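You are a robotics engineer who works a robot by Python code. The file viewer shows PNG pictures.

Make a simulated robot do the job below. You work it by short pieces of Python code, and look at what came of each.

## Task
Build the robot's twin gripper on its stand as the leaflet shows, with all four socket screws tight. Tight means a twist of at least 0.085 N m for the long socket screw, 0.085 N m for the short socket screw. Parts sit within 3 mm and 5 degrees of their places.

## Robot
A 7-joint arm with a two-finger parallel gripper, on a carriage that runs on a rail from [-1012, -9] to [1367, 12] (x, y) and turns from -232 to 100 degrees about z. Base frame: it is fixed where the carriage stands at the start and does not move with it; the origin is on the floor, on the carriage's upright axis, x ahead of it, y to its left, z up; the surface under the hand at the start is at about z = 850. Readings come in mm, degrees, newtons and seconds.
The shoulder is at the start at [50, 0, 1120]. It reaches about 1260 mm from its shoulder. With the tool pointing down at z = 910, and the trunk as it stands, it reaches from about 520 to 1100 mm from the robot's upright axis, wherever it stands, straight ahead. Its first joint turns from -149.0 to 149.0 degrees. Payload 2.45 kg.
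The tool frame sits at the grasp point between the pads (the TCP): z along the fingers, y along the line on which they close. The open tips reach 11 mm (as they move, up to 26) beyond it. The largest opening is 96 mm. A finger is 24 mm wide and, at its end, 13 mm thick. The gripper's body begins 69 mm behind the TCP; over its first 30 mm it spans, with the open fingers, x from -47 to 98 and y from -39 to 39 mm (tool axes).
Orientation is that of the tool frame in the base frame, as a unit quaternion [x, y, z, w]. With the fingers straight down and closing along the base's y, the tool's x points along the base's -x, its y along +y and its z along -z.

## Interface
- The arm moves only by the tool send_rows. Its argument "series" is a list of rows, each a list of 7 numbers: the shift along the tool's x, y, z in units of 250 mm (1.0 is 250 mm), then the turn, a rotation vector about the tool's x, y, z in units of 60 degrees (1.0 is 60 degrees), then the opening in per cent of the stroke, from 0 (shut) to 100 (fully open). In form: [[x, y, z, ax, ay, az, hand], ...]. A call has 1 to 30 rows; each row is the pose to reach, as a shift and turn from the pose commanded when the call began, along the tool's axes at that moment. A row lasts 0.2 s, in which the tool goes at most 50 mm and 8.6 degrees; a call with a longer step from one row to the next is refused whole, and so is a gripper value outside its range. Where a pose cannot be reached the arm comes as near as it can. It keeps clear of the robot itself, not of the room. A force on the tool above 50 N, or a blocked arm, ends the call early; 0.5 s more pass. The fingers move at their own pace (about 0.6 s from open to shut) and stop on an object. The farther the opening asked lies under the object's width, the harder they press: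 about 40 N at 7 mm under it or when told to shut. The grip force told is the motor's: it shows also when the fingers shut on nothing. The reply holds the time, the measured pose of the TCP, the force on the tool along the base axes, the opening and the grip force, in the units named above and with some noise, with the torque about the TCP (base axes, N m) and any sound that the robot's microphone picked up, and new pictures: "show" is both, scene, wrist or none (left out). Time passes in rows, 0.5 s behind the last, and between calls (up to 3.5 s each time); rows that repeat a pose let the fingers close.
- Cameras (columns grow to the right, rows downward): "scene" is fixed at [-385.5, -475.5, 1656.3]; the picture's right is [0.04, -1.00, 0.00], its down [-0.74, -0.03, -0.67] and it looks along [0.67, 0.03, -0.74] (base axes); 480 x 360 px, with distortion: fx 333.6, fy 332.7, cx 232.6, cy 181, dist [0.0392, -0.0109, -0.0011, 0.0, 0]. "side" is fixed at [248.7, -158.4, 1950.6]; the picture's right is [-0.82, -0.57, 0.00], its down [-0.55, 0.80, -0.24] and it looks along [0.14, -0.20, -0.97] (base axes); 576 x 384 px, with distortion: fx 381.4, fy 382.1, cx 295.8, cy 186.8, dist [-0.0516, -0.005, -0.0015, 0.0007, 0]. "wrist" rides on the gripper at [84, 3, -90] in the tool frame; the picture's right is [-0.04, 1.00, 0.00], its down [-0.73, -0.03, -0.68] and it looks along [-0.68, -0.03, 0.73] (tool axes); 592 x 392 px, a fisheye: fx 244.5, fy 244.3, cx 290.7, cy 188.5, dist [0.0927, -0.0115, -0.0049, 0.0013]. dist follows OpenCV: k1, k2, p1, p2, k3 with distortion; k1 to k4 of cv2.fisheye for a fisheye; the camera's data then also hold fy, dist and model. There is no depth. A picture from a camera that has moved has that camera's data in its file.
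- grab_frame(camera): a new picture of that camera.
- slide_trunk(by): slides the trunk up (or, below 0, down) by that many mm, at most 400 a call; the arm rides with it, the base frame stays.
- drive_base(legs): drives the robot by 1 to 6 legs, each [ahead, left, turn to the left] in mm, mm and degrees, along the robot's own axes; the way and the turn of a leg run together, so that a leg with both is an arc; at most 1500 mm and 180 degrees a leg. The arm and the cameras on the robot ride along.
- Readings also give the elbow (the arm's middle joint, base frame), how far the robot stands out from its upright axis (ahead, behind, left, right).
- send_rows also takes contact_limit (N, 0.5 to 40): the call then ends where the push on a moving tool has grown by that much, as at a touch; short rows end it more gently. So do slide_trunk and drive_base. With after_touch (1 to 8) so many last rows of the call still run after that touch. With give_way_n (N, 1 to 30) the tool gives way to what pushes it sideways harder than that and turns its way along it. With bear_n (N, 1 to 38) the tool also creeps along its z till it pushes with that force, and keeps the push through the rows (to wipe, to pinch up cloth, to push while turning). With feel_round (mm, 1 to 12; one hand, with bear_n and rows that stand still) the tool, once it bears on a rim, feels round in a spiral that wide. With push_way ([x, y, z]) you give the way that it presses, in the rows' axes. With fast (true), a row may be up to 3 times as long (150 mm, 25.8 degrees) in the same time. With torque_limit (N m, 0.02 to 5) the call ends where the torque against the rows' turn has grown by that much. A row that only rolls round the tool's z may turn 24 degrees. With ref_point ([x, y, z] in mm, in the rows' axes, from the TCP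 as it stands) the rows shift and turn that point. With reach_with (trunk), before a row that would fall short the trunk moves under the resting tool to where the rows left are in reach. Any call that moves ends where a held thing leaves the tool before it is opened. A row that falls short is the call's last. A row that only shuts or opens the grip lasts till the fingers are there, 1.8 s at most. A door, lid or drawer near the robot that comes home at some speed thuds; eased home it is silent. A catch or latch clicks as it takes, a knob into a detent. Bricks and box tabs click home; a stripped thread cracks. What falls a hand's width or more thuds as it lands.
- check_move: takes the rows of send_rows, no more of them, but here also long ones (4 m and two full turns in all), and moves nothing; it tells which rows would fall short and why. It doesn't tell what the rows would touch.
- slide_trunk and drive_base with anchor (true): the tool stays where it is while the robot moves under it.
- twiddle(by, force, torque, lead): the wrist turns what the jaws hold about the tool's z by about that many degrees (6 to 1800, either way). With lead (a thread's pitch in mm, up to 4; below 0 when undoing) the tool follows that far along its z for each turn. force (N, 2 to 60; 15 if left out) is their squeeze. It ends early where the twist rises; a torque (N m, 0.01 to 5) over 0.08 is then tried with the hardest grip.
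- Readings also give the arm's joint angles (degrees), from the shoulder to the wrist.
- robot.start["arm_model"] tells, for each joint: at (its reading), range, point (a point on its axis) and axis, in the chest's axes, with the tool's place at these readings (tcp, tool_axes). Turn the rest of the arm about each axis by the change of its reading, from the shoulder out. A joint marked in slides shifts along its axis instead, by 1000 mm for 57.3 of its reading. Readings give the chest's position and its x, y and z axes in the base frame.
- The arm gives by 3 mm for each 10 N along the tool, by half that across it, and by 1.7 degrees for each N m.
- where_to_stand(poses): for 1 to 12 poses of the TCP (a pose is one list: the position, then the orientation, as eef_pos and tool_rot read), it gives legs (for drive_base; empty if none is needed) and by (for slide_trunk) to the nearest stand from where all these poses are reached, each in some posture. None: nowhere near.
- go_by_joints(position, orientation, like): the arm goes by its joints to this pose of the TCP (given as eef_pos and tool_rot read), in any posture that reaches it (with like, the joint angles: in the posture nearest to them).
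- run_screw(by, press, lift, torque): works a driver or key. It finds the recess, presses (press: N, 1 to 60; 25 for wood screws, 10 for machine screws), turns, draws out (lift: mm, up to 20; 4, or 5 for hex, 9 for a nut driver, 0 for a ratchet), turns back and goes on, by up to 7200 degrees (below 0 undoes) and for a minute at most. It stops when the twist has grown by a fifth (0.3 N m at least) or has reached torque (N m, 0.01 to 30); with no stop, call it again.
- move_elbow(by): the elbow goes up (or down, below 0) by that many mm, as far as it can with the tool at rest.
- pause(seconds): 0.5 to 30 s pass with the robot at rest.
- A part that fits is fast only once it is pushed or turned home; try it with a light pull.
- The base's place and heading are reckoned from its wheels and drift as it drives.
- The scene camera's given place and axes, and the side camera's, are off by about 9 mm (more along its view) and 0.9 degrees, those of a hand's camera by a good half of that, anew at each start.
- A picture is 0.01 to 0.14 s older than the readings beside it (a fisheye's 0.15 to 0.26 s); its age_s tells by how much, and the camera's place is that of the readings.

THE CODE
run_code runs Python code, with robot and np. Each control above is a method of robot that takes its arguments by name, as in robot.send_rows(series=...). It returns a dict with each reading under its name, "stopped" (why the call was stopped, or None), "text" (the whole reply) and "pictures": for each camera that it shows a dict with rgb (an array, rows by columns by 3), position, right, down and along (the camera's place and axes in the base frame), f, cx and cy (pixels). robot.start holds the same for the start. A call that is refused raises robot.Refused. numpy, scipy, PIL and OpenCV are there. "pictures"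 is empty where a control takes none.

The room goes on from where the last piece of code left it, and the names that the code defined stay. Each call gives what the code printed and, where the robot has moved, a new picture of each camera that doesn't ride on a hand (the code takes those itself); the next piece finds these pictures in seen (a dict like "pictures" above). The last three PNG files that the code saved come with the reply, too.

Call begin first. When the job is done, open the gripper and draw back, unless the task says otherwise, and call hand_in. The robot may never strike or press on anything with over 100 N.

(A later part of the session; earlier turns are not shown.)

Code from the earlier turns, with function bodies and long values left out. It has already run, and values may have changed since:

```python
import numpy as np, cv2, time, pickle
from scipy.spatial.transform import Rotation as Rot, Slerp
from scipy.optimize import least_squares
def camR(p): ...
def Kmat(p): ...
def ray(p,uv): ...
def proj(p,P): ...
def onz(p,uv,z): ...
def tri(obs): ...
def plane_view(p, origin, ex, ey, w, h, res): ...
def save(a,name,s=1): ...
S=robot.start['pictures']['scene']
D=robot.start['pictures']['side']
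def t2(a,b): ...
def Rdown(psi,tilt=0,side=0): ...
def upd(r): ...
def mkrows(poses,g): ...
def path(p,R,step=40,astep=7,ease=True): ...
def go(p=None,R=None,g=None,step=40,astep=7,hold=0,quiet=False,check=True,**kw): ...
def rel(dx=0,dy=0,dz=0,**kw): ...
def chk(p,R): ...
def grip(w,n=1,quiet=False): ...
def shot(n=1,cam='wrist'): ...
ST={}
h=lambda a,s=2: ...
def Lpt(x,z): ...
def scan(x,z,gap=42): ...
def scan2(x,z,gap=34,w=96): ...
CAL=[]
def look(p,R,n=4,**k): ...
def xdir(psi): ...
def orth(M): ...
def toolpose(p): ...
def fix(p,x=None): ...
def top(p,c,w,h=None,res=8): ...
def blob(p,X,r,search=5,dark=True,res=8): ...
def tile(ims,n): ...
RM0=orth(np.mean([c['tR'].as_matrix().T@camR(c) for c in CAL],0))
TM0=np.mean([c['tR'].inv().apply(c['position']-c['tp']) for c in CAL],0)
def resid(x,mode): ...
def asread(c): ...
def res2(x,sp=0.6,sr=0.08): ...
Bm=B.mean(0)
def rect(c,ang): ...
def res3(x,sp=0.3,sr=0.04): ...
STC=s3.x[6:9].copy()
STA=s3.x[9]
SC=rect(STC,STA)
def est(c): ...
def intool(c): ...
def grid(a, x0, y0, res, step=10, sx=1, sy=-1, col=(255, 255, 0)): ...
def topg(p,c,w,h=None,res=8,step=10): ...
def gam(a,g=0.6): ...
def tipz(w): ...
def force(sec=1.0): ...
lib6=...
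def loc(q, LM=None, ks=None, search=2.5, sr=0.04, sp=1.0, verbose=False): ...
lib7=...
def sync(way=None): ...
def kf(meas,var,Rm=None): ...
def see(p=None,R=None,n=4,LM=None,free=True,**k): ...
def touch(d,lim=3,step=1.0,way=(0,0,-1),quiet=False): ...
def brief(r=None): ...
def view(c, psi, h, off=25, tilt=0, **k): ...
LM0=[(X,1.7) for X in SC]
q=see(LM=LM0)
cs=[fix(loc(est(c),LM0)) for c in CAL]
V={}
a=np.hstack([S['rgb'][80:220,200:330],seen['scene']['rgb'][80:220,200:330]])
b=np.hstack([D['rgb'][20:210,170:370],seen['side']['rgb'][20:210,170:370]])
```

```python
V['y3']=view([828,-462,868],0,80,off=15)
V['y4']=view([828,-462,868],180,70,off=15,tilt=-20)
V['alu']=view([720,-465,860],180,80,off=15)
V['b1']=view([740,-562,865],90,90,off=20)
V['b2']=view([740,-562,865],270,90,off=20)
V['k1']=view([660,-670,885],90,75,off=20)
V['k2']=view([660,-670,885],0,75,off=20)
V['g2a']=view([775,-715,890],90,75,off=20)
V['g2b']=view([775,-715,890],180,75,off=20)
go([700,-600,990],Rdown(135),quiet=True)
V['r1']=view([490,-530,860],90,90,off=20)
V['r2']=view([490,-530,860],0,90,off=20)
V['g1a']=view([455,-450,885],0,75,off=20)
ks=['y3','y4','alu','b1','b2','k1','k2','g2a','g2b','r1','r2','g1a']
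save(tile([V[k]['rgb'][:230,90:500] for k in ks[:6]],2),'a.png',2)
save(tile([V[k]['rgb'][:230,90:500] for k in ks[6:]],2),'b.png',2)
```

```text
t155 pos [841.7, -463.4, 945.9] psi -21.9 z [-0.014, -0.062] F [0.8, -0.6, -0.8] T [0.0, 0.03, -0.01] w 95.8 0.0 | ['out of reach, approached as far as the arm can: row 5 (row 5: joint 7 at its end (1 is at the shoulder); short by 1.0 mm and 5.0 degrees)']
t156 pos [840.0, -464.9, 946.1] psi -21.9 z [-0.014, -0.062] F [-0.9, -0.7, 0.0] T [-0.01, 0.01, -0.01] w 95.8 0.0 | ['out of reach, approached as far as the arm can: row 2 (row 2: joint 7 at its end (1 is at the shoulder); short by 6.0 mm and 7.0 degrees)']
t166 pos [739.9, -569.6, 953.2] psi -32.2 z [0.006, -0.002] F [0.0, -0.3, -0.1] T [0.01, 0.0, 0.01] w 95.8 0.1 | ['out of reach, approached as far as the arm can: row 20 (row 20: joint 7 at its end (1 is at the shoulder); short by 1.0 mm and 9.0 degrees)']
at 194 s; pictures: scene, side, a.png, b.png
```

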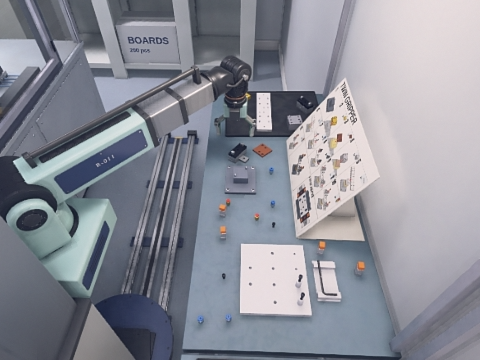

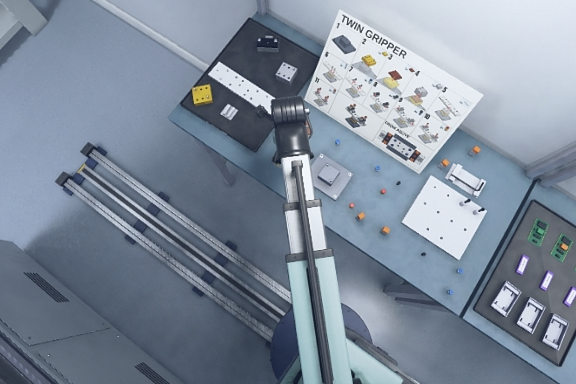

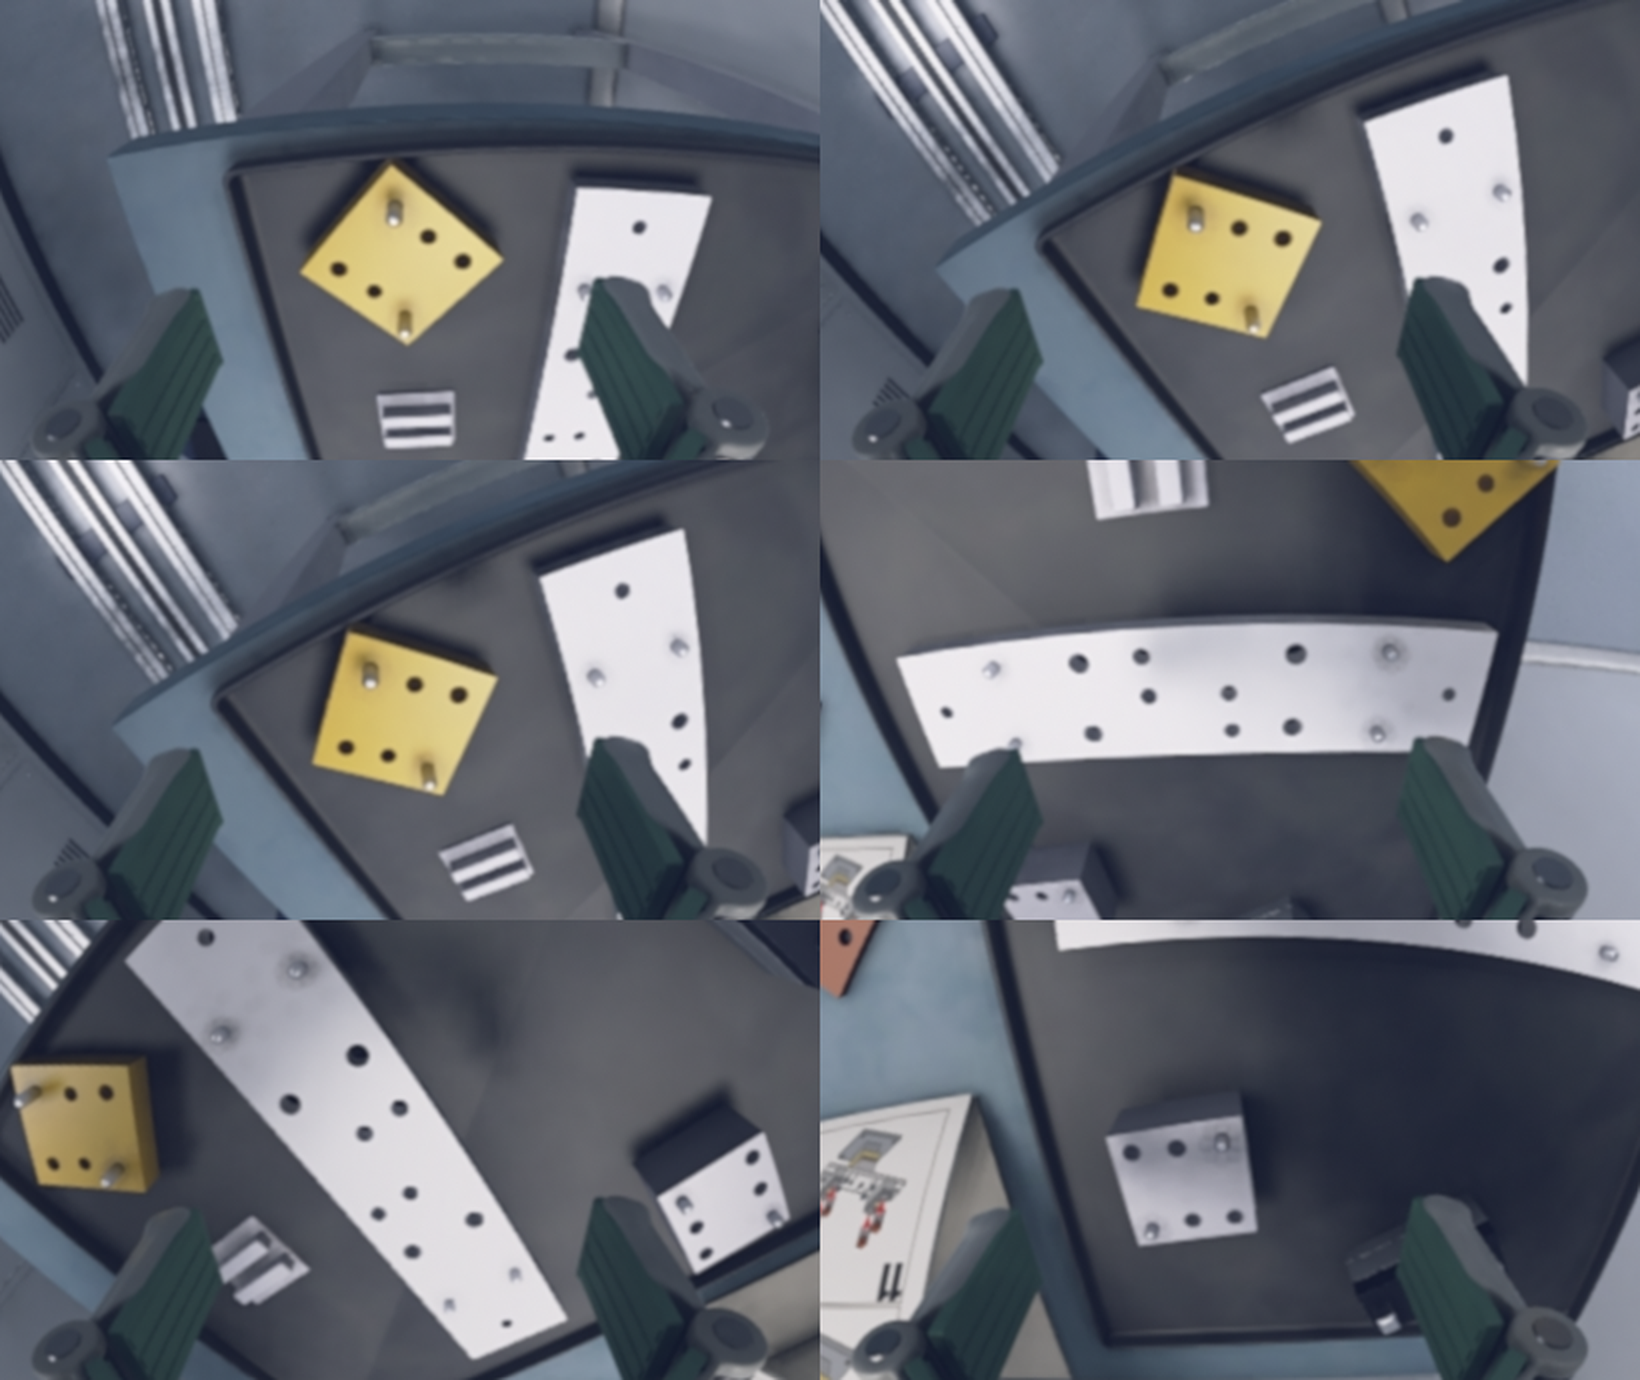

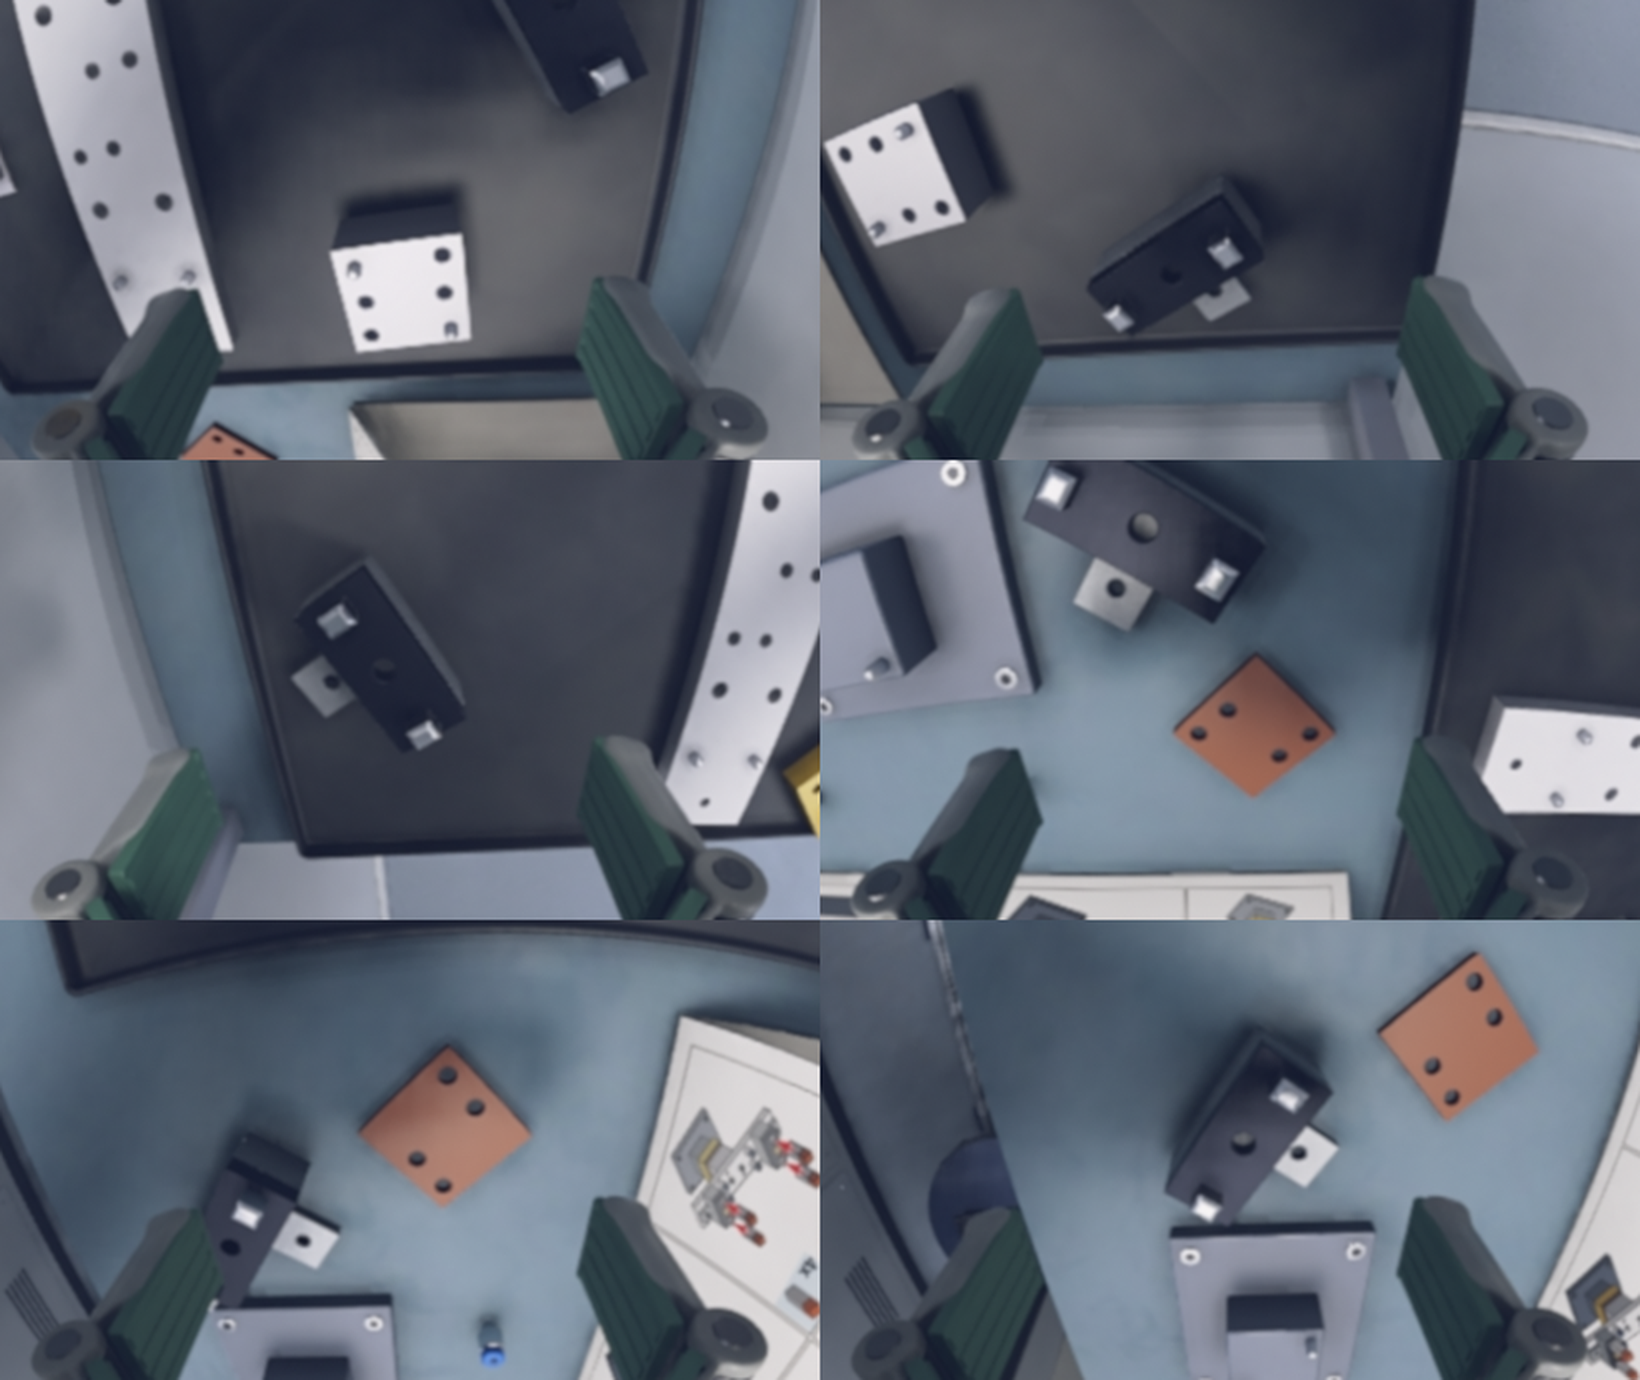

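```python
lib8=r'''
BASE=np.array([50.,0,0])
def yawof(R,p):
    M=R.as_matrix(); ps=np.degrees(np.arctan2(M[0,1],-M[1,1]))   # from the tool's y axis
    az=np.degrees(np.arctan2(p[1]-BASE[1],p[0]-BASE[0]))
    return (ps-az)%360+az
def path(p,R,step=40,astep=7,ease=True):
    p0,R0=ST['p'],ST['R']; y0=yawof(R0,p0); y1=yawof(R,p)
    Z=lambda a:Rot.from_euler('z',a,degrees=True)
    Q0=Z(-y0)*R0; Q1=Z(-y1)*R; rv=(Q0.inv()*Q1).as_rotvec()
    n=max(1,int(np.ceil(max(np.linalg.norm(p-p0)/step,(abs(y1-y0)+np.degrees(np.linalg.norm(rv)))/astep))))
    ts=list(np.arange(1,n+1)/n)
    if ease and n>=2: ts=[0.35/n]+[(i)/n for i in range(1,n)]+[1-0.35/n,1.]
    return [(p0+(p-p0)*t,Z(y0+(y1-y0)*t)*Q0*Rot.from_rotvec(rv*t)) for t in ts]
def hole3(obs,r=3,dark=True,it=2):
    X,e=tri(obs)
    for _ in range(it):
        obs=[(p,blob(p,onz(p,uv,X[2]),r,search=2.5,dark=dark)[1]) for p,uv in obs]; X,e=tri(obs)
    return X,e
def Z2(a): a=np.radians(a); return np.array([[np.cos(a),-np.sin(a)],[np.sin(a),np.cos(a)]])
def fit2(M,P):
    M=np.array(M,float)[:,:2]; P=np.array(P,float)[:,:2]; a=M-M.mean(0); b=P-P.mean(0)
    ang=np.degrees(np.arctan2((a[:,0]*b[:,1]-a[:,1]*b[:,0]).sum(),(a*b).sum())); c=P.mean(0)-Z2(ang)@M.mean(0)
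    return c,ang,P-(M@Z2(ang).T+c),np.sqrt((b**2).sum()/(a**2).sum())
def place2(M,c,ang,z):
    M=np.array(M,float).reshape(-1,2); return np.c_[M@Z2(ang).T+np.array(c)[:2],np.full(len(M),z)]
def topr(p,c,ang,w,h=None,res=8,step=10):
    a=np.radians(ang); ex=np.array([np.cos(a),np.sin(a),0]); ey=np.array([np.sin(a),-np.cos(a),0])
    return grid(plane_view(p,c,ex,ey,w,h or w,res),0,0,res,step)
'''
open('lib8.py','w').write(lib8); exec(lib8)
def T(u,v): return np.array([(u%820+.5)/2-.5+90,(v%460+.5)/2-.5])
def B(u,v): return np.array([((u+.5)/1.4-.5)%592,(v+.5)/1.4-.5])
print('yellow')
YH=[]
for a,b,c in [((339,268),(446,175),(1223,146)),((374,291),(423,158),(1205,169)),((428,236),(386,196),(1248,201)),((462,261),(362,180),(1231,219))]:
    X,e=hole3([(V['y3'],T(*a)),(V['y1'],B(*b)),(V['y2'],B(*c))]); print(X,e); YH.append(X)
print('bar')
BH=[]
for a,b in [((1296,654),(290,1104)),((1292,727),(357,1055)),((1228,692),(365,1133)),((1232,730),(399,1108)),((1148,696),(410,1193)),((1141,656),(378,1214)),((1079,663),(412,1251)),((1093,733),(474,1219)),((946,712),(506,1323)),((1448,694),(205,937))]:
    X,e=hole3([(V['b1'],T(*a)),(V['b2'],T(*b))]); print(X,e); BH.append(X)
print('block')
KH=[]
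for a,b in [((1131,1152),(371,335)),((1177,1148),(365,302)),((1192,1220),(444,292)),((1235,1216),(442,255))]:
    X,e=hole3([(V['k1'],T(*a)),(V['k2'],T(*b))]); print(X,e); KH.append(X)
print('brown')
RH=[]
for a,b in [((1198,733),(443,1186)),((1228,709),(417,1158)),((1279,756),(475,1107)),((1310,733),(447,1075))]:
    X,e=hole3([(V['r1'],T(*a)),(V['r2'],T(*b))]); print(X,e); RH.append(X)
print('g1',hole3([(V['r1'],T(1116,588)),(V['g1a'],T(1298,1152)),(V['r2'],T(303,1241))]),tri([(V['r1'],T(1143,527)),(V['g1a'],T(1242,1142)),(V['r2'],T(230,1247))]))
print('g1 peg',tri([(V['r1'],T(1216,579)),(V['g1a'],T(1289,1096)),(V['r2'],T(247,1215))]),tri([(V['r1'],T(1056,489)),(V['g1a'],T(1206,1209))]))
print('g2',tri([(V['g2a'],T(1171,273)),(V['g2b'],T(384,670))]))
print('ypin',tri([(V['y3'],T(395,215)),(V['y1'],B(408,224)),(V['y2'],B(1271,192))]))
```

```text
yellow
[ 819.73 -437.95  869.29] [[0.2, -0.2], [0.8, -0.4], [0.3, 0.7]]
[ 808.85 -451.14  869.33] [[0.2, -0.1], [0.9, -0.5], [0.3, 0.7]]
[ 832.35 -473.11  869.35] [[0.3, -0.1], [0.7, -0.5], [0.3, 0.6]]
[ 821.41 -486.33  869.3 ] [[0.2, -0.1], [0.7, -0.5], [0.2, 0.6]]
bar
[ 769.84 -540.08  861.25] [[0.7, -0.2], [0.6, 0.4]]
[ 769.69 -572.6   863.65] [[0.8, -0.3], [0.8, 0.6]]
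[ 743.89 -555.99  864.92] [[0.7, -0.3], [0.6, 0.5]]
[ 744.75 -573.23  864.66] [[0.7, -0.3], [0.7, 0.6]]
[ 711.8  -555.71  865.26] [[0.6, -0.3], [0.5, 0.5]]
[ 710.89 -538.56  864.98] [[0.6, -0.3], [0.5, 0.4]]
[ 686.   -539.17  864.48] [[0.1, -0.0], [0.1, 0.1]]
[ 685.59 -571.54  864.98] [[0.5, -0.3], [0.4, 0.4]]
[ 621.04 -555.04  865.7 ] [[0.3, -0.2], [0.2, 0.2]]
[ 834.69 -556.53  865.42] [[0.2, -0.0], [0.3, 0.1]]
block
[ 626.36 -655.59  884.64] [[-0.3, 0.3], [-0.2, -0.3]]
[ 643.4  -654.52  884.86] [[-0.4, 0.5], [-0.4, -0.4]]
[ 647.03 -686.18  884.61] [[-0.3, 0.4], [-0.3, -0.4]]
[ 663.9  -685.02  884.69] [[-0.3, 0.3], [-0.3, -0.4]]
brown
[ 477.78 -546.23  856.86] [[-0.3, 0.4], [-0.3, -0.4]]
[ 490.72 -535.25  856.96] [[-0.3, 0.3], [-0.3, -0.3]]
[ 512.78 -558.23  856.94] [[-0.5, 0.5], [-0.5, -0.7]]
[ 525.71 -547.3   857.15] [[-0.7, 0.7], [-0.7, -0.8]]
g1 (array([ 451.36, -482.03,  856.63]), [[0.3, 0.9], [-1.0, 0.2], [0.2, -0.1]]) (array([ 468.73, -457.62,  882.53]), [[0.1, 0.9], [-0.4, 1.0], [-0.3, -0.9]])
g1 peg (array([ 489.9 , -472.87,  892.35]), [[-0.1, 1.4], [-1.0, 0.6], [-0.3, -0.7]]) (array([ 446.89, -443.15,  891.78]), [[-0.2, 1.0], [-0.7, -0.2]])
g2 (array([ 754.76, -720.57,  886.7 ]), [[0.4, 0.4], [0.4, -0.4]])
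ypin (array([ 845.57, -461.27,  879.7 ]), [[-0.4, 0.4], [0.1, -0.8], [1.0, 0.5]])
at 194 s; pictures: none, as the robot has not moved
```

```python
MY=np.array([[-17,17],[-16,0],[16,0],[17,-17.]]); MK=np.array([[-17,-17],[-16,0],[16,0],[17,17.]])
MB=np.array([[42,16],[42,-16],[16,0],[17,-17],[-16,0],[-17,17],[-42,16],[-42,-16],[-107,0],[107,0.]])
fy=fit2(MY,YH); fk=fit2(MK,KH); fr=fit2(MK,RH); fb=fit2(MB,BH)
for f in (fy,fk,fr,fb): print(f[0],f[1],np.abs(f[2]).max(),f[3])
g1a=np.degrees(np.arctan2(-482.03+457.62,451.36-468.73)); print(g1a)
ims=[topr(V['y3'],[*fy[0],869.3],fy[1],80,res=6),topr(V['k2'],[*fk[0],884.7],fk[1],80,res=6),topr(V['r2'],[*fr[0],857],fr[1],80,res=6),
 topr(V['r1'],[468.7,-457.6,882.5],g1a,80,res=6),topr(V['g1a'],[468.7,-457.6,882.5],g1a,80,res=6),topr(V['g1a'],[451.4,-482.0,856.6],g1a,80,res=6)]
save(gam(tile(ims,3),.8),'a.png')
save(np.vstack([topr(V[k],[*fb[0],865],fb[1],260,80,res=6) for k in ('b1','b2')]),'b.png')
```

```text
[ 820.59 -462.13] -43.027618816841645 0.173245088668466 1.006357024509605
[ 645.17 -670.33] -83.21209419747515 0.17940489633360812 0.9931320073577209
[ 501.75 -546.75] -46.245068760594386 0.0806395949122134 0.9965401998245523
[ 727.82 -555.84] -0.4739721200080888 0.41280920033523216 0.9995615551005218
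-125.43541164814532
at 194 s; pictures: a.png, b.png
```

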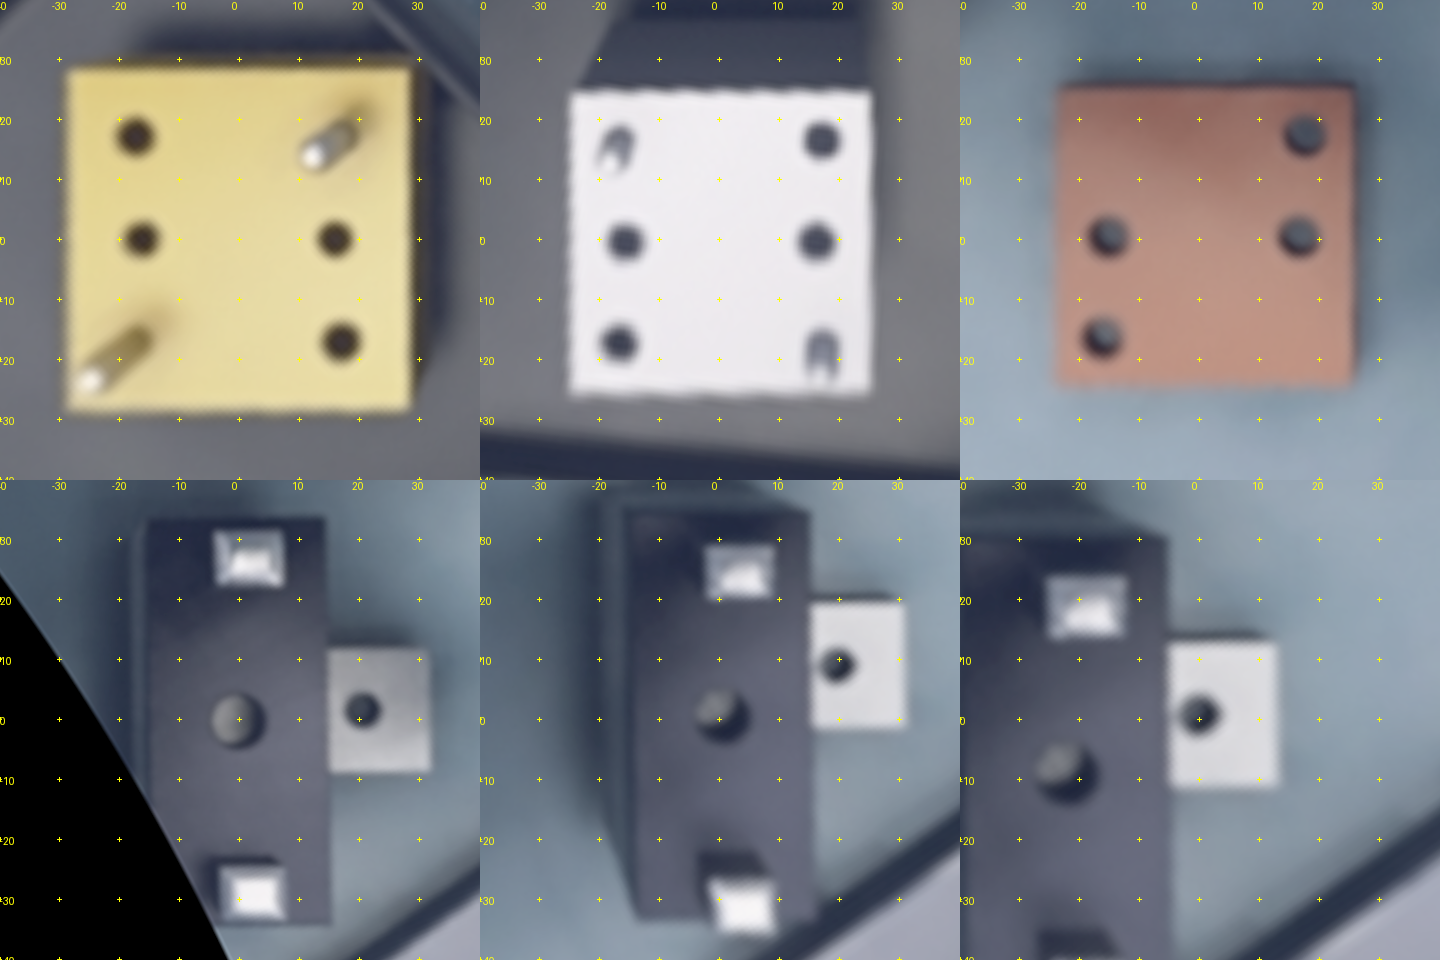

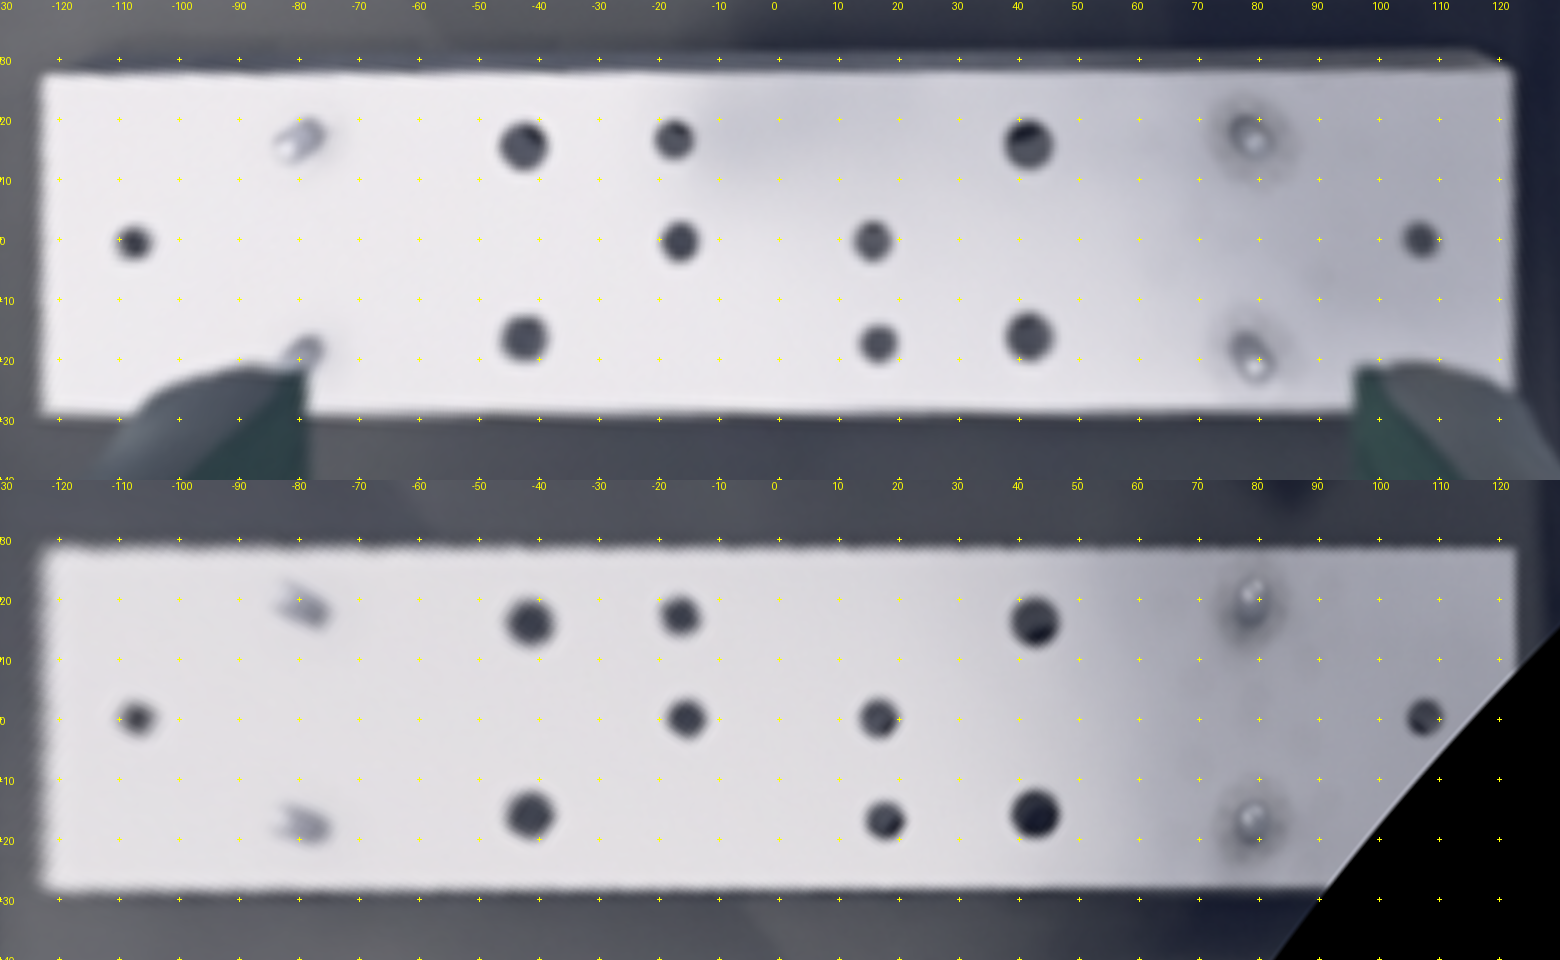

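```python
lib9=r'''
def fitpart(q,M,c,ang,z,r=3.0,search=3,sz=3,st=0.01,verbose=True,skip=()):
    M=np.array(M,float); M3=np.c_[M[:,:2],M[:,2] if M.shape[1]>2 else np.zeros(len(M))]
    x=np.array([c[0],c[1],z,ang,0,0.]); rr=np.broadcast_to(r,len(M))
    def pts(x): return x[:3]+(Rot.from_rotvec(np.radians([x[4],x[5],0]))*Rot.from_euler('z',x[3],degrees=True)).apply(M3)
    for it in range(2):
        ob=[]
        for k,X in enumerate(pts(x)):
            uv=proj(q,X)[0]
            if k in skip or not(8<uv[0]<584 and 6<uv[1]<290): continue
            Y,uv,g=blob(q,X,rr[k],search=search if it==0 else 2)
            if np.linalg.norm(Y-X)<(search if it==0 else 2)*0.92 and g>1.5: ob.append((k,uv))
        ks=[o[0] for o in ob]; U=np.array([o[1] for o in ob])
        s=least_squares(lambda x:np.r_[(proj(q,pts(x)[ks])-U).ravel()/0.15,(x[2]-z)/sz,x[4]/st,x[5]/st],x,loss='soft_l1',f_scale=2); x=s.x
    if verbose: print('part',x,'n',len(ks),'rms px %.2f'%(np.sqrt(np.mean(s.fun[:-3]**2))*.15))
    return x
def inhand(q,x):
    # part pose (world, by q) -> offset in tool axes, yaw against the tool
    Rt=q['Rt']; Rp=(Rot.from_rotvec(np.radians([x[4],x[5],0]))*Rot.from_euler('z',x[3],degrees=True)).as_matrix()
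    return Rt.T@(x[:3]-q['tp']),Rt.T@Rp
def fromhand(q,H):
    p=q['tp']+q['Rt']@H[0]; M=q['Rt']@H[1]; return p,np.degrees(np.arctan2(M[1,0],M[0,0]))
def toolfor(H,p,ang,level=True):
    Rp=Rot.from_euler('z',ang,degrees=True).as_matrix(); Rt=Rp@H[1].T
    if level: Rt=Rdown(np.degrees(np.arctan2(Rt[1,0],Rt[0,0]))).as_matrix()
    return np.array(p,float)-Rt@H[0],Rot.from_matrix(Rt)
def W(w): return w/0.96
'''
open('lib9.py','w').write(lib9); exec(lib9)
go([560,-480,975],Rdown(90),quiet=True)
q=view([820.6,-462.1,869.3],137,60,off=0,g=W(70))
x=fitpart(q,MY,fy[0],fy[1],869.3)
q=see([x[0],x[1],905],Rdown(x[3]+180))
x=fitpart(q,MY,x,x[3],869.3); print(q['tp'],ST['p'])
save(q['rgb'],'a.png',2)
save(gam(topg(V['y3'],[830,-455,856],140,res=6)),'b.png')
```

```text
part [ 820.11 -461.77  868.85  -42.59   -0.     -0.  ] n 4 rms px 0.08
part [ 820.29 -462.56  869.3   -42.59   -0.     -0.  ] n 4 rms px 0.17
[ 820.37 -461.85  905.6 ] [ 820.29 -461.83  905.41]
at 201 s; pictures: scene, side, a.png, b.png
```

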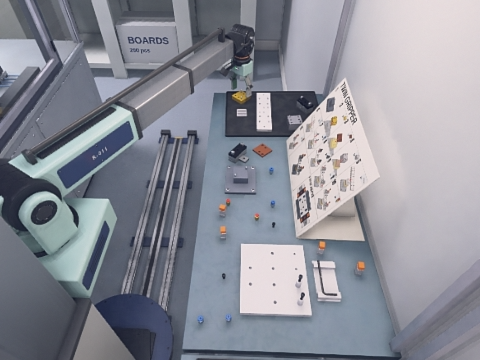

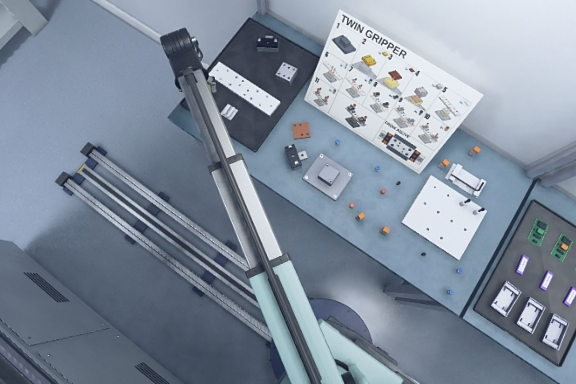

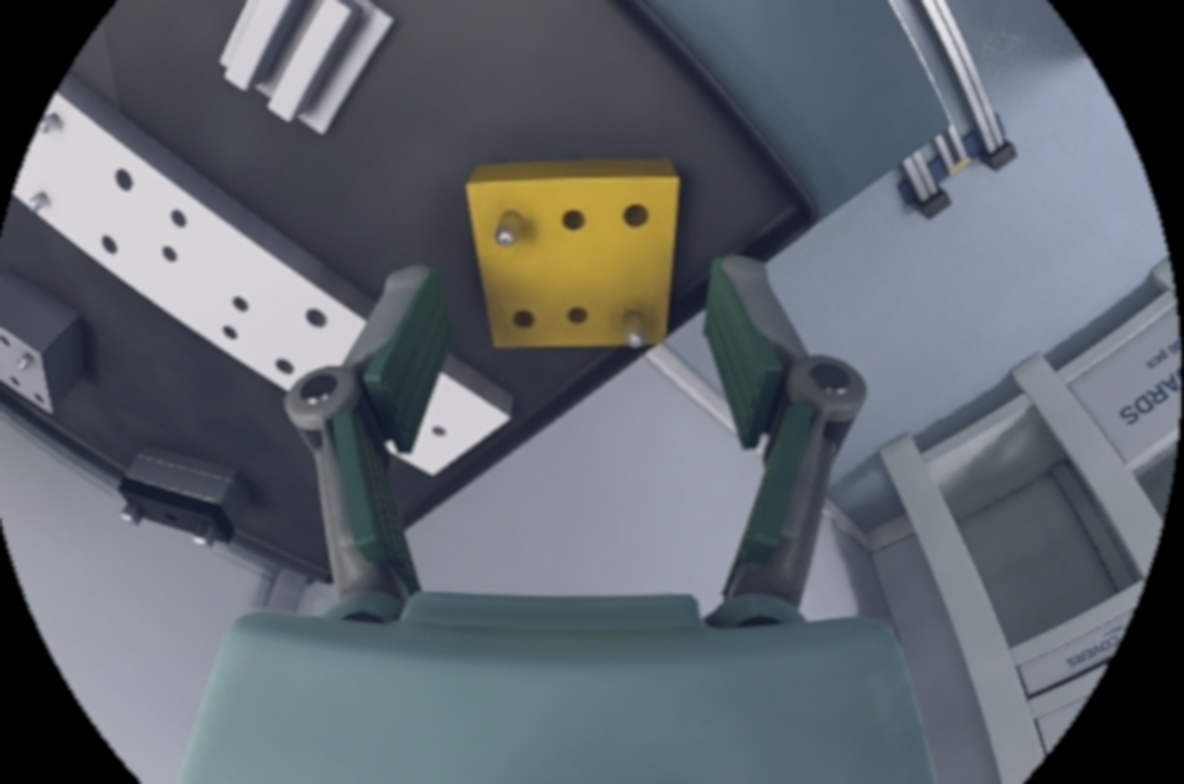

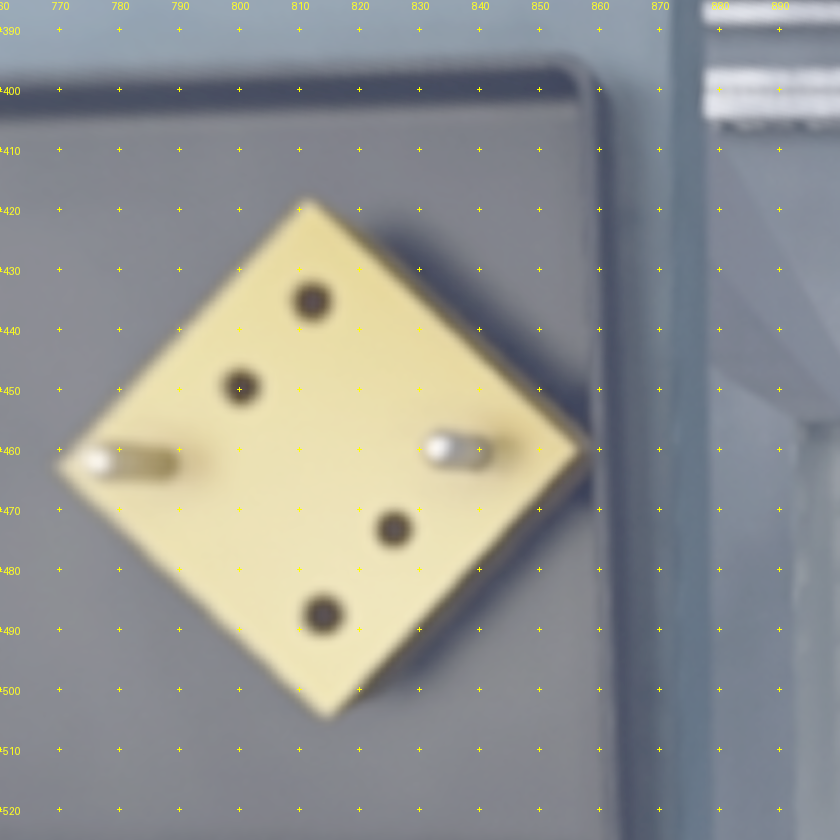

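```python
grip(63,2)
go([x[0],x[1],897],quiet=True)
hit=touch(897-(859.5+tipz(56)),3,1.5)
if not hit:
    q=see(); xx=fitpart(q,MY,x,x[3],869.3); print(inhand(q,xx)[0])
    grip(49,3); 
    rel(dz=6,step=2); rel(dz=40,step=10)
    q=see(); xx=fitpart(q,MY,x,x[3],869.3+46,st=2); HY=inhand(q,xx); print(HY[0],force())
    save(q['rgb'],'a.png',2)
```

```text
t202 pos [820.0, -461.6, 905.6] psi 137.5 z [0.006, -0.002] F [-0.1, 0.3, -0.5] T [0.02, -0.03, 0.01] w 62.9 0.0 | ['mean force: [0.37, -0.03, -0.13]']
t205 pos [820.6, -463.1, 881.9] psi 137.5 z [0.006, -0.002] F [0.2, -0.7, -0.1] T [-0.05, 0.0, -0.01] w 62.9 0.2 | []
part [ 820.14 -462.78  869.11  -42.3    -0.     -0.  ] n 4 rms px 0.25
[ 0.54 -0.65 13.13]
t207 pos [820.5, -463.0, 882.0] psi 137.5 z [0.003, -0.003] F [0.4, -0.2, 0.6] T [0.04, -0.01, 0.02] w 55.9 39.3 | ['mean force: [-0.28, 0.19, 0.41]']
t208 pos [820.3, -462.3, 887.4] psi 137.5 z [0.003, -0.003] F [0.5, 0.4, -1.5] T [0.02, 0.01, -0.01] w 55.9 38.9 | []
t210 pos [821.9, -464.9, 928.5] psi 137.5 z [0.003, -0.003] F [0.1, -0.1, -1.4] T [-0.04, 0.04, -0.02] w 55.9 39.1 | []
part [ 820.96 -463.28  914.31  -42.09   -0.94   -1.22] n 4 rms px 0.17
[ 0.14 -0.23 14.25] [ 0.17 -0.13 -1.41]
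at 211 s; pictures: scene, side, a.png
```

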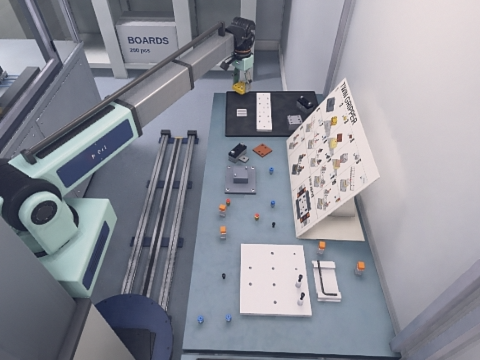

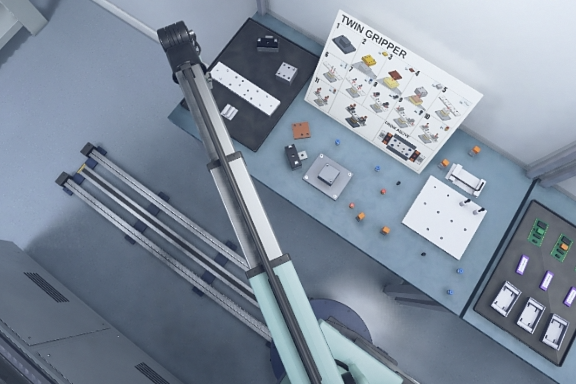

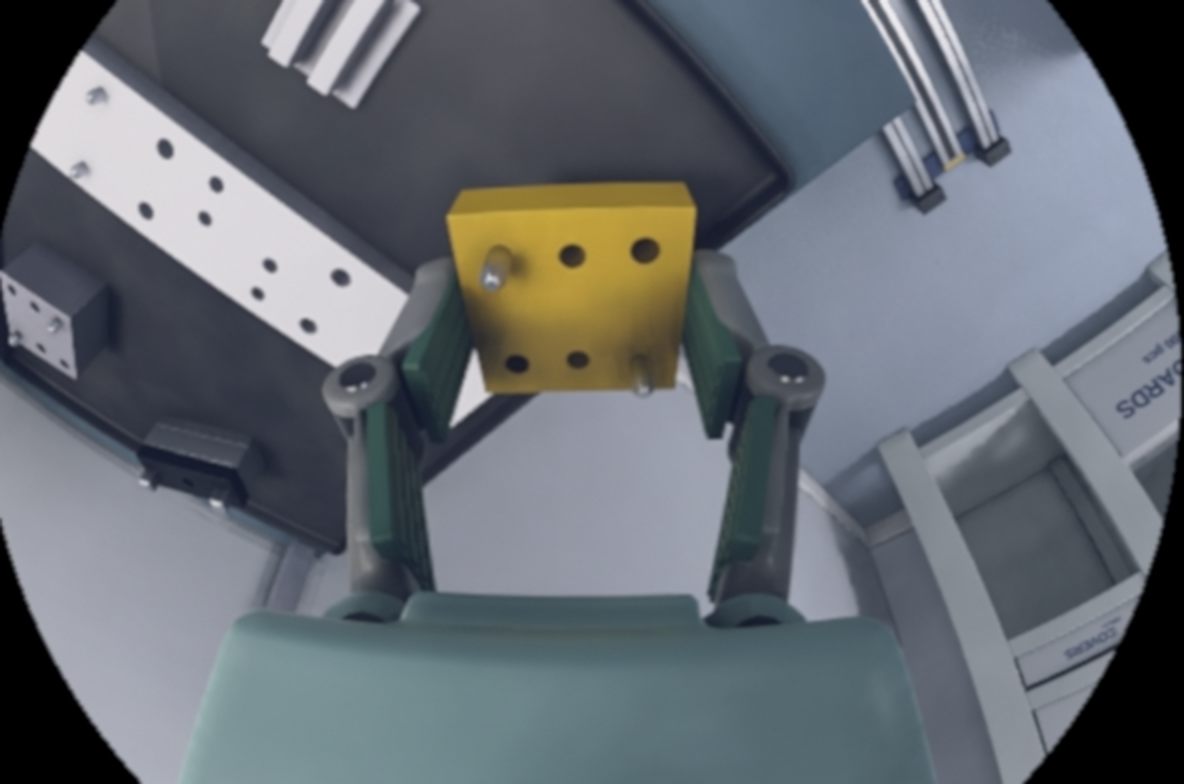

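```python
lib10=r'''
from scipy.ndimage import map_coordinates, gaussian_filter1d
def circ(p,X,R0,dark=True,dr=1.3,arc=None,chan=None):
    # edge-based centre of a circle of radius about R0 lying level at X
    X=np.array(X,float); img=p['rgb'].mean(2) if chan is None else p['rgb']@np.array(chan,np.float32)
    th=np.radians(np.arange(0,360,10) if arc is None else np.arange(arc[0],arc[1],8)); R=R0
    for it in range(3):
        rs=np.arange(max(R-dr-.6,0.1),R+dr+.6,0.08)
        P=X+np.stack([np.outer(np.cos(th),rs),np.outer(np.sin(th),rs),np.zeros((len(th),len(rs)))],-1)
        uv=proj(p,P.reshape(-1,3)); v=map_coordinates(img,[uv[:,1],uv[:,0]],order=3,mode='nearest').reshape(len(th),-1)
        g=gaussian_filter1d(v,3,axis=1,order=1,mode='nearest')*(1 if dark else -1)
        k=g.argmax(1); w=np.clip(g.max(1),1e-3,None); re=rs[k]
        A=np.c_[np.cos(th),np.sin(th),np.ones(len(th))]; w=np.sqrt(np.minimum(w/np.median(w),1))
        s=least_squares(lambda s:np.r_[(A@s-re)*w,(s[2]-R0)*(0.3 if arc is None else 2)],[0,0,R],loss='cauchy',f_scale=0.15)
        X=X+[s.x[0],s.x[1],0]; R=s.x[2]
    return X,R,np.median(np.abs(A@s.x-re))
_blob=blob if '_blob' not in globals() else _blob
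def blob(p,X,r,search=5,dark=True,res=8):
    Y,uv,g=_blob(p,X,r,search,dark,res)
    if r>=2.5:
        Y2,R,e=circ(p,Y,r,dark)
        if np.linalg.norm(Y2-Y)<1.2 and e<0.25: return Y2,proj(p,Y2)[0],g
    return Y,uv,g
def A3(x,y,z): return np.array([*(STC[:2]+Z2(STA)@[x,y]),z])
def side(q,c,ang,w,h,res=8):
    # picture of the upright plane through c, seen from direction ang
    a=np.radians(ang); ex=np.array([-np.sin(a),np.cos(a),0]); return grid(plane_view(q,c,ex,[0,0,-1],w,h,res),0,c[2],res,5)
'''
open('lib10.py','w').write(lib10); exec(lib10)
xx=fitpart(q,MY,xx,xx[3],xx[2],r=3.2,st=2); print(inhand(q,xx)[0])
xx=fitpart(q,MY,xx,xx[3],xx[2],r=3.2,st=.3); HY=inhand(q,xx); print(HY[0])
print([circ(q,X,3.2)[1:] for X in place2(MY,xx,xx[3],xx[2])])
a=side(q,xx[:3]+xdir(xx[3]+180)*28+[0,0,-5],xx[3]+180,70,40,10); save(a,'b.png')
go([820,-462,975],quiet=True)
p,R=toolfor(HY,A3(0,0,935),STA); print(p)
go([p[0],p[1],975],R,quiet=True,step=30)
q=see(p,R,LM=LM0); print(q.get('fit'))
xx=fitpart(q,MY,STC,STA,935,r=3.2,st=.3); print(inhand(q,xx)[0])
save(q['rgb'],'a.png',2)
```

```text
part [ 820.55 -462.66  915.77  -42.68   -0.01    0.  ] n 4 rms px 0.02
[ 0.86 -0.04 12.78]
part [ 820.54 -462.64  915.8   -42.67    0.02    0.01] n 4 rms px 0.02
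[ 0.88 -0.04 12.75]
[(np.float64(3.3269117496059337), np.float64(0.024624071348230636)), (np.float64(3.0178971483027737), np.float64(0.02416792674946655)), (np.float64(3.0319814608593094), np.float64(0.021995277426276605)), (np.float64(3.2236899148857687), np.float64(0.05058662204121789))]
[ 352.66 -471.64  947.75]
(2, array([ 0.35,  0.24,  1.55,  0.  ,  0.  , -0.04]), np.float64(0.08797820365479914))
part [ 352.83 -471.39  937.08    0.11    0.05    0.13] n 4 rms px 0.05
[ 0.66 -0.06 13.08]
at 218 s; pictures: scene, side, b.png, a.png
```

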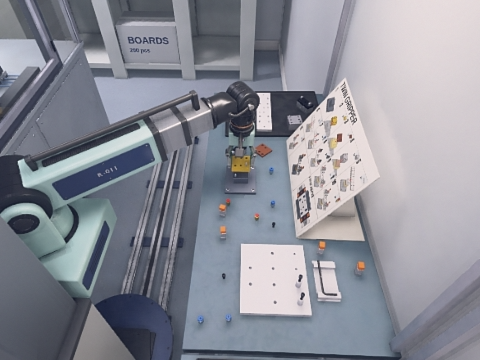

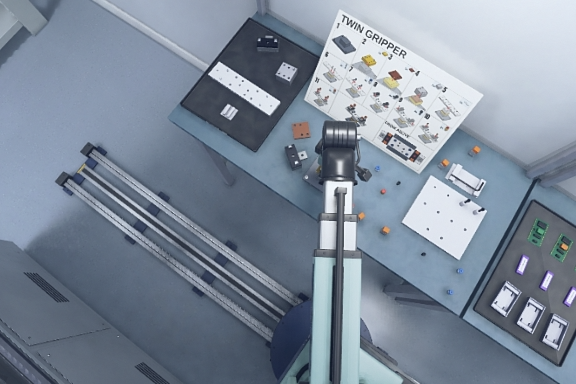

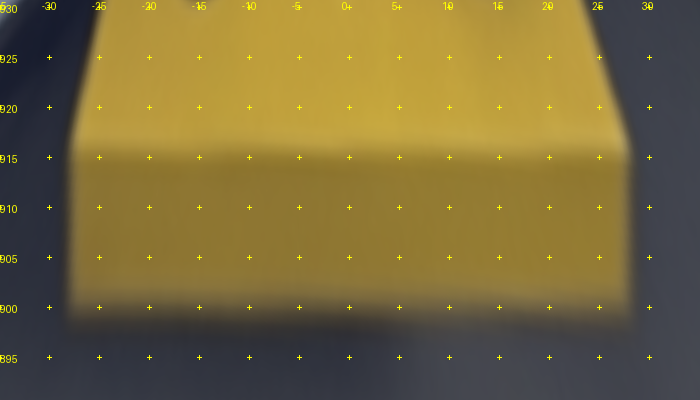

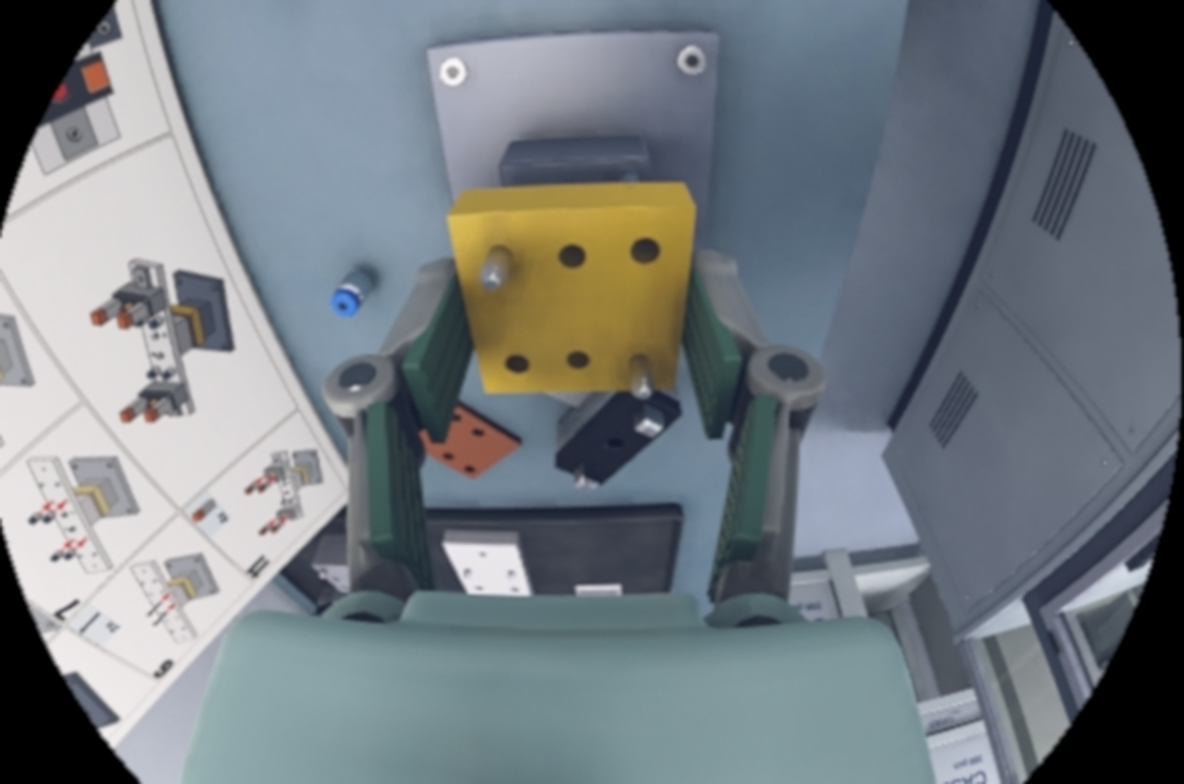

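```python
lib11=r'''
def servo(H,pt,ang,LM,n=3,tol=0.3,atol=0.25,move=True):
    if move:
        p,R=toolfor(H,pt,ang); go(p,R,hold=1,quiet=True,step=15)
    for i in range(n):
        q=see(LM=LM,n=3); p,a=fromhand(q,H); e=np.array(pt)-p; ea=(ang-a+180)%360-180
        print('servo err',e,'%.2f'%ea,'fit',q['fit'][0] if 'fit' in q else None, '%.2f'%q['fit'][2] if 'fit' in q else '')
        if (np.hypot(*e[:2])<tol and abs(ea)<atol) or i==n-1: break
        go(ST['p']+[e[0]*.8,e[1]*.8,0],Rot.from_euler('z',ea*.8,degrees=True)*ST['R'],hold=1,quiet=True)
    return q
def state(H,LM,label=''):
    F=force(0.8); q=see(LM=LM,n=3,free=False); p,a=fromhand(q,H)
    print(label,'part',p,'rel stand',Z2(-STA)@(p[:2]-STC[:2]),'ang %.2f'%a,'F',F,'T',ST['r']['wrist_torque'],'cmd',ST['p'],'w',ST['r']['grip_width'],'n',q['fit'][0] if 'fit' in q else None); return q
'''
open('lib11.py','w').write(lib11); exec(lib11)
HY=(np.array([0.78,-0.05,12.9]),HY[1])
q=servo(HY,A3(0,0,919),STA,LM0,n=4)
hit=touch(19,4,0.8)
q=state(HY,LM0)
save(q['rgb'],'a.png',2)
```

```text
servo err [ 0.12 -1.07  1.24] -0.14 fit 2 0.17
servo err [-0.3   0.35  3.34] 0.09 fit 3 0.53
servo err [0.8  0.26 2.35] -0.06 fit 3 0.57
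servo err [ 0.95 -0.    1.69] -0.10 fit 2 0.07
t227 pos [352.2, -471.3, 918.3] psi -179.2 z [-0.002, 0.002] F [-0.4, 0.5, 0.6] T [0.02, -0.03, 0.03] w 55.9 39.1 | ["stopped in row 19: the force on the tool changed by as much as was asked; the commanded pose now lies on the row's line, as far along as the tool got"]
 part [ 351.55 -471.98  905.74] rel stand [-0.23 -0.29] ang 0.68 F [-0.12  0.22 -0.16] T [0.01, 0.0, 0.04] cmd [ 353.01 -471.55  918.3 ] w 55.9 n 4
at 228 s; pictures: scene, side, a.png
```

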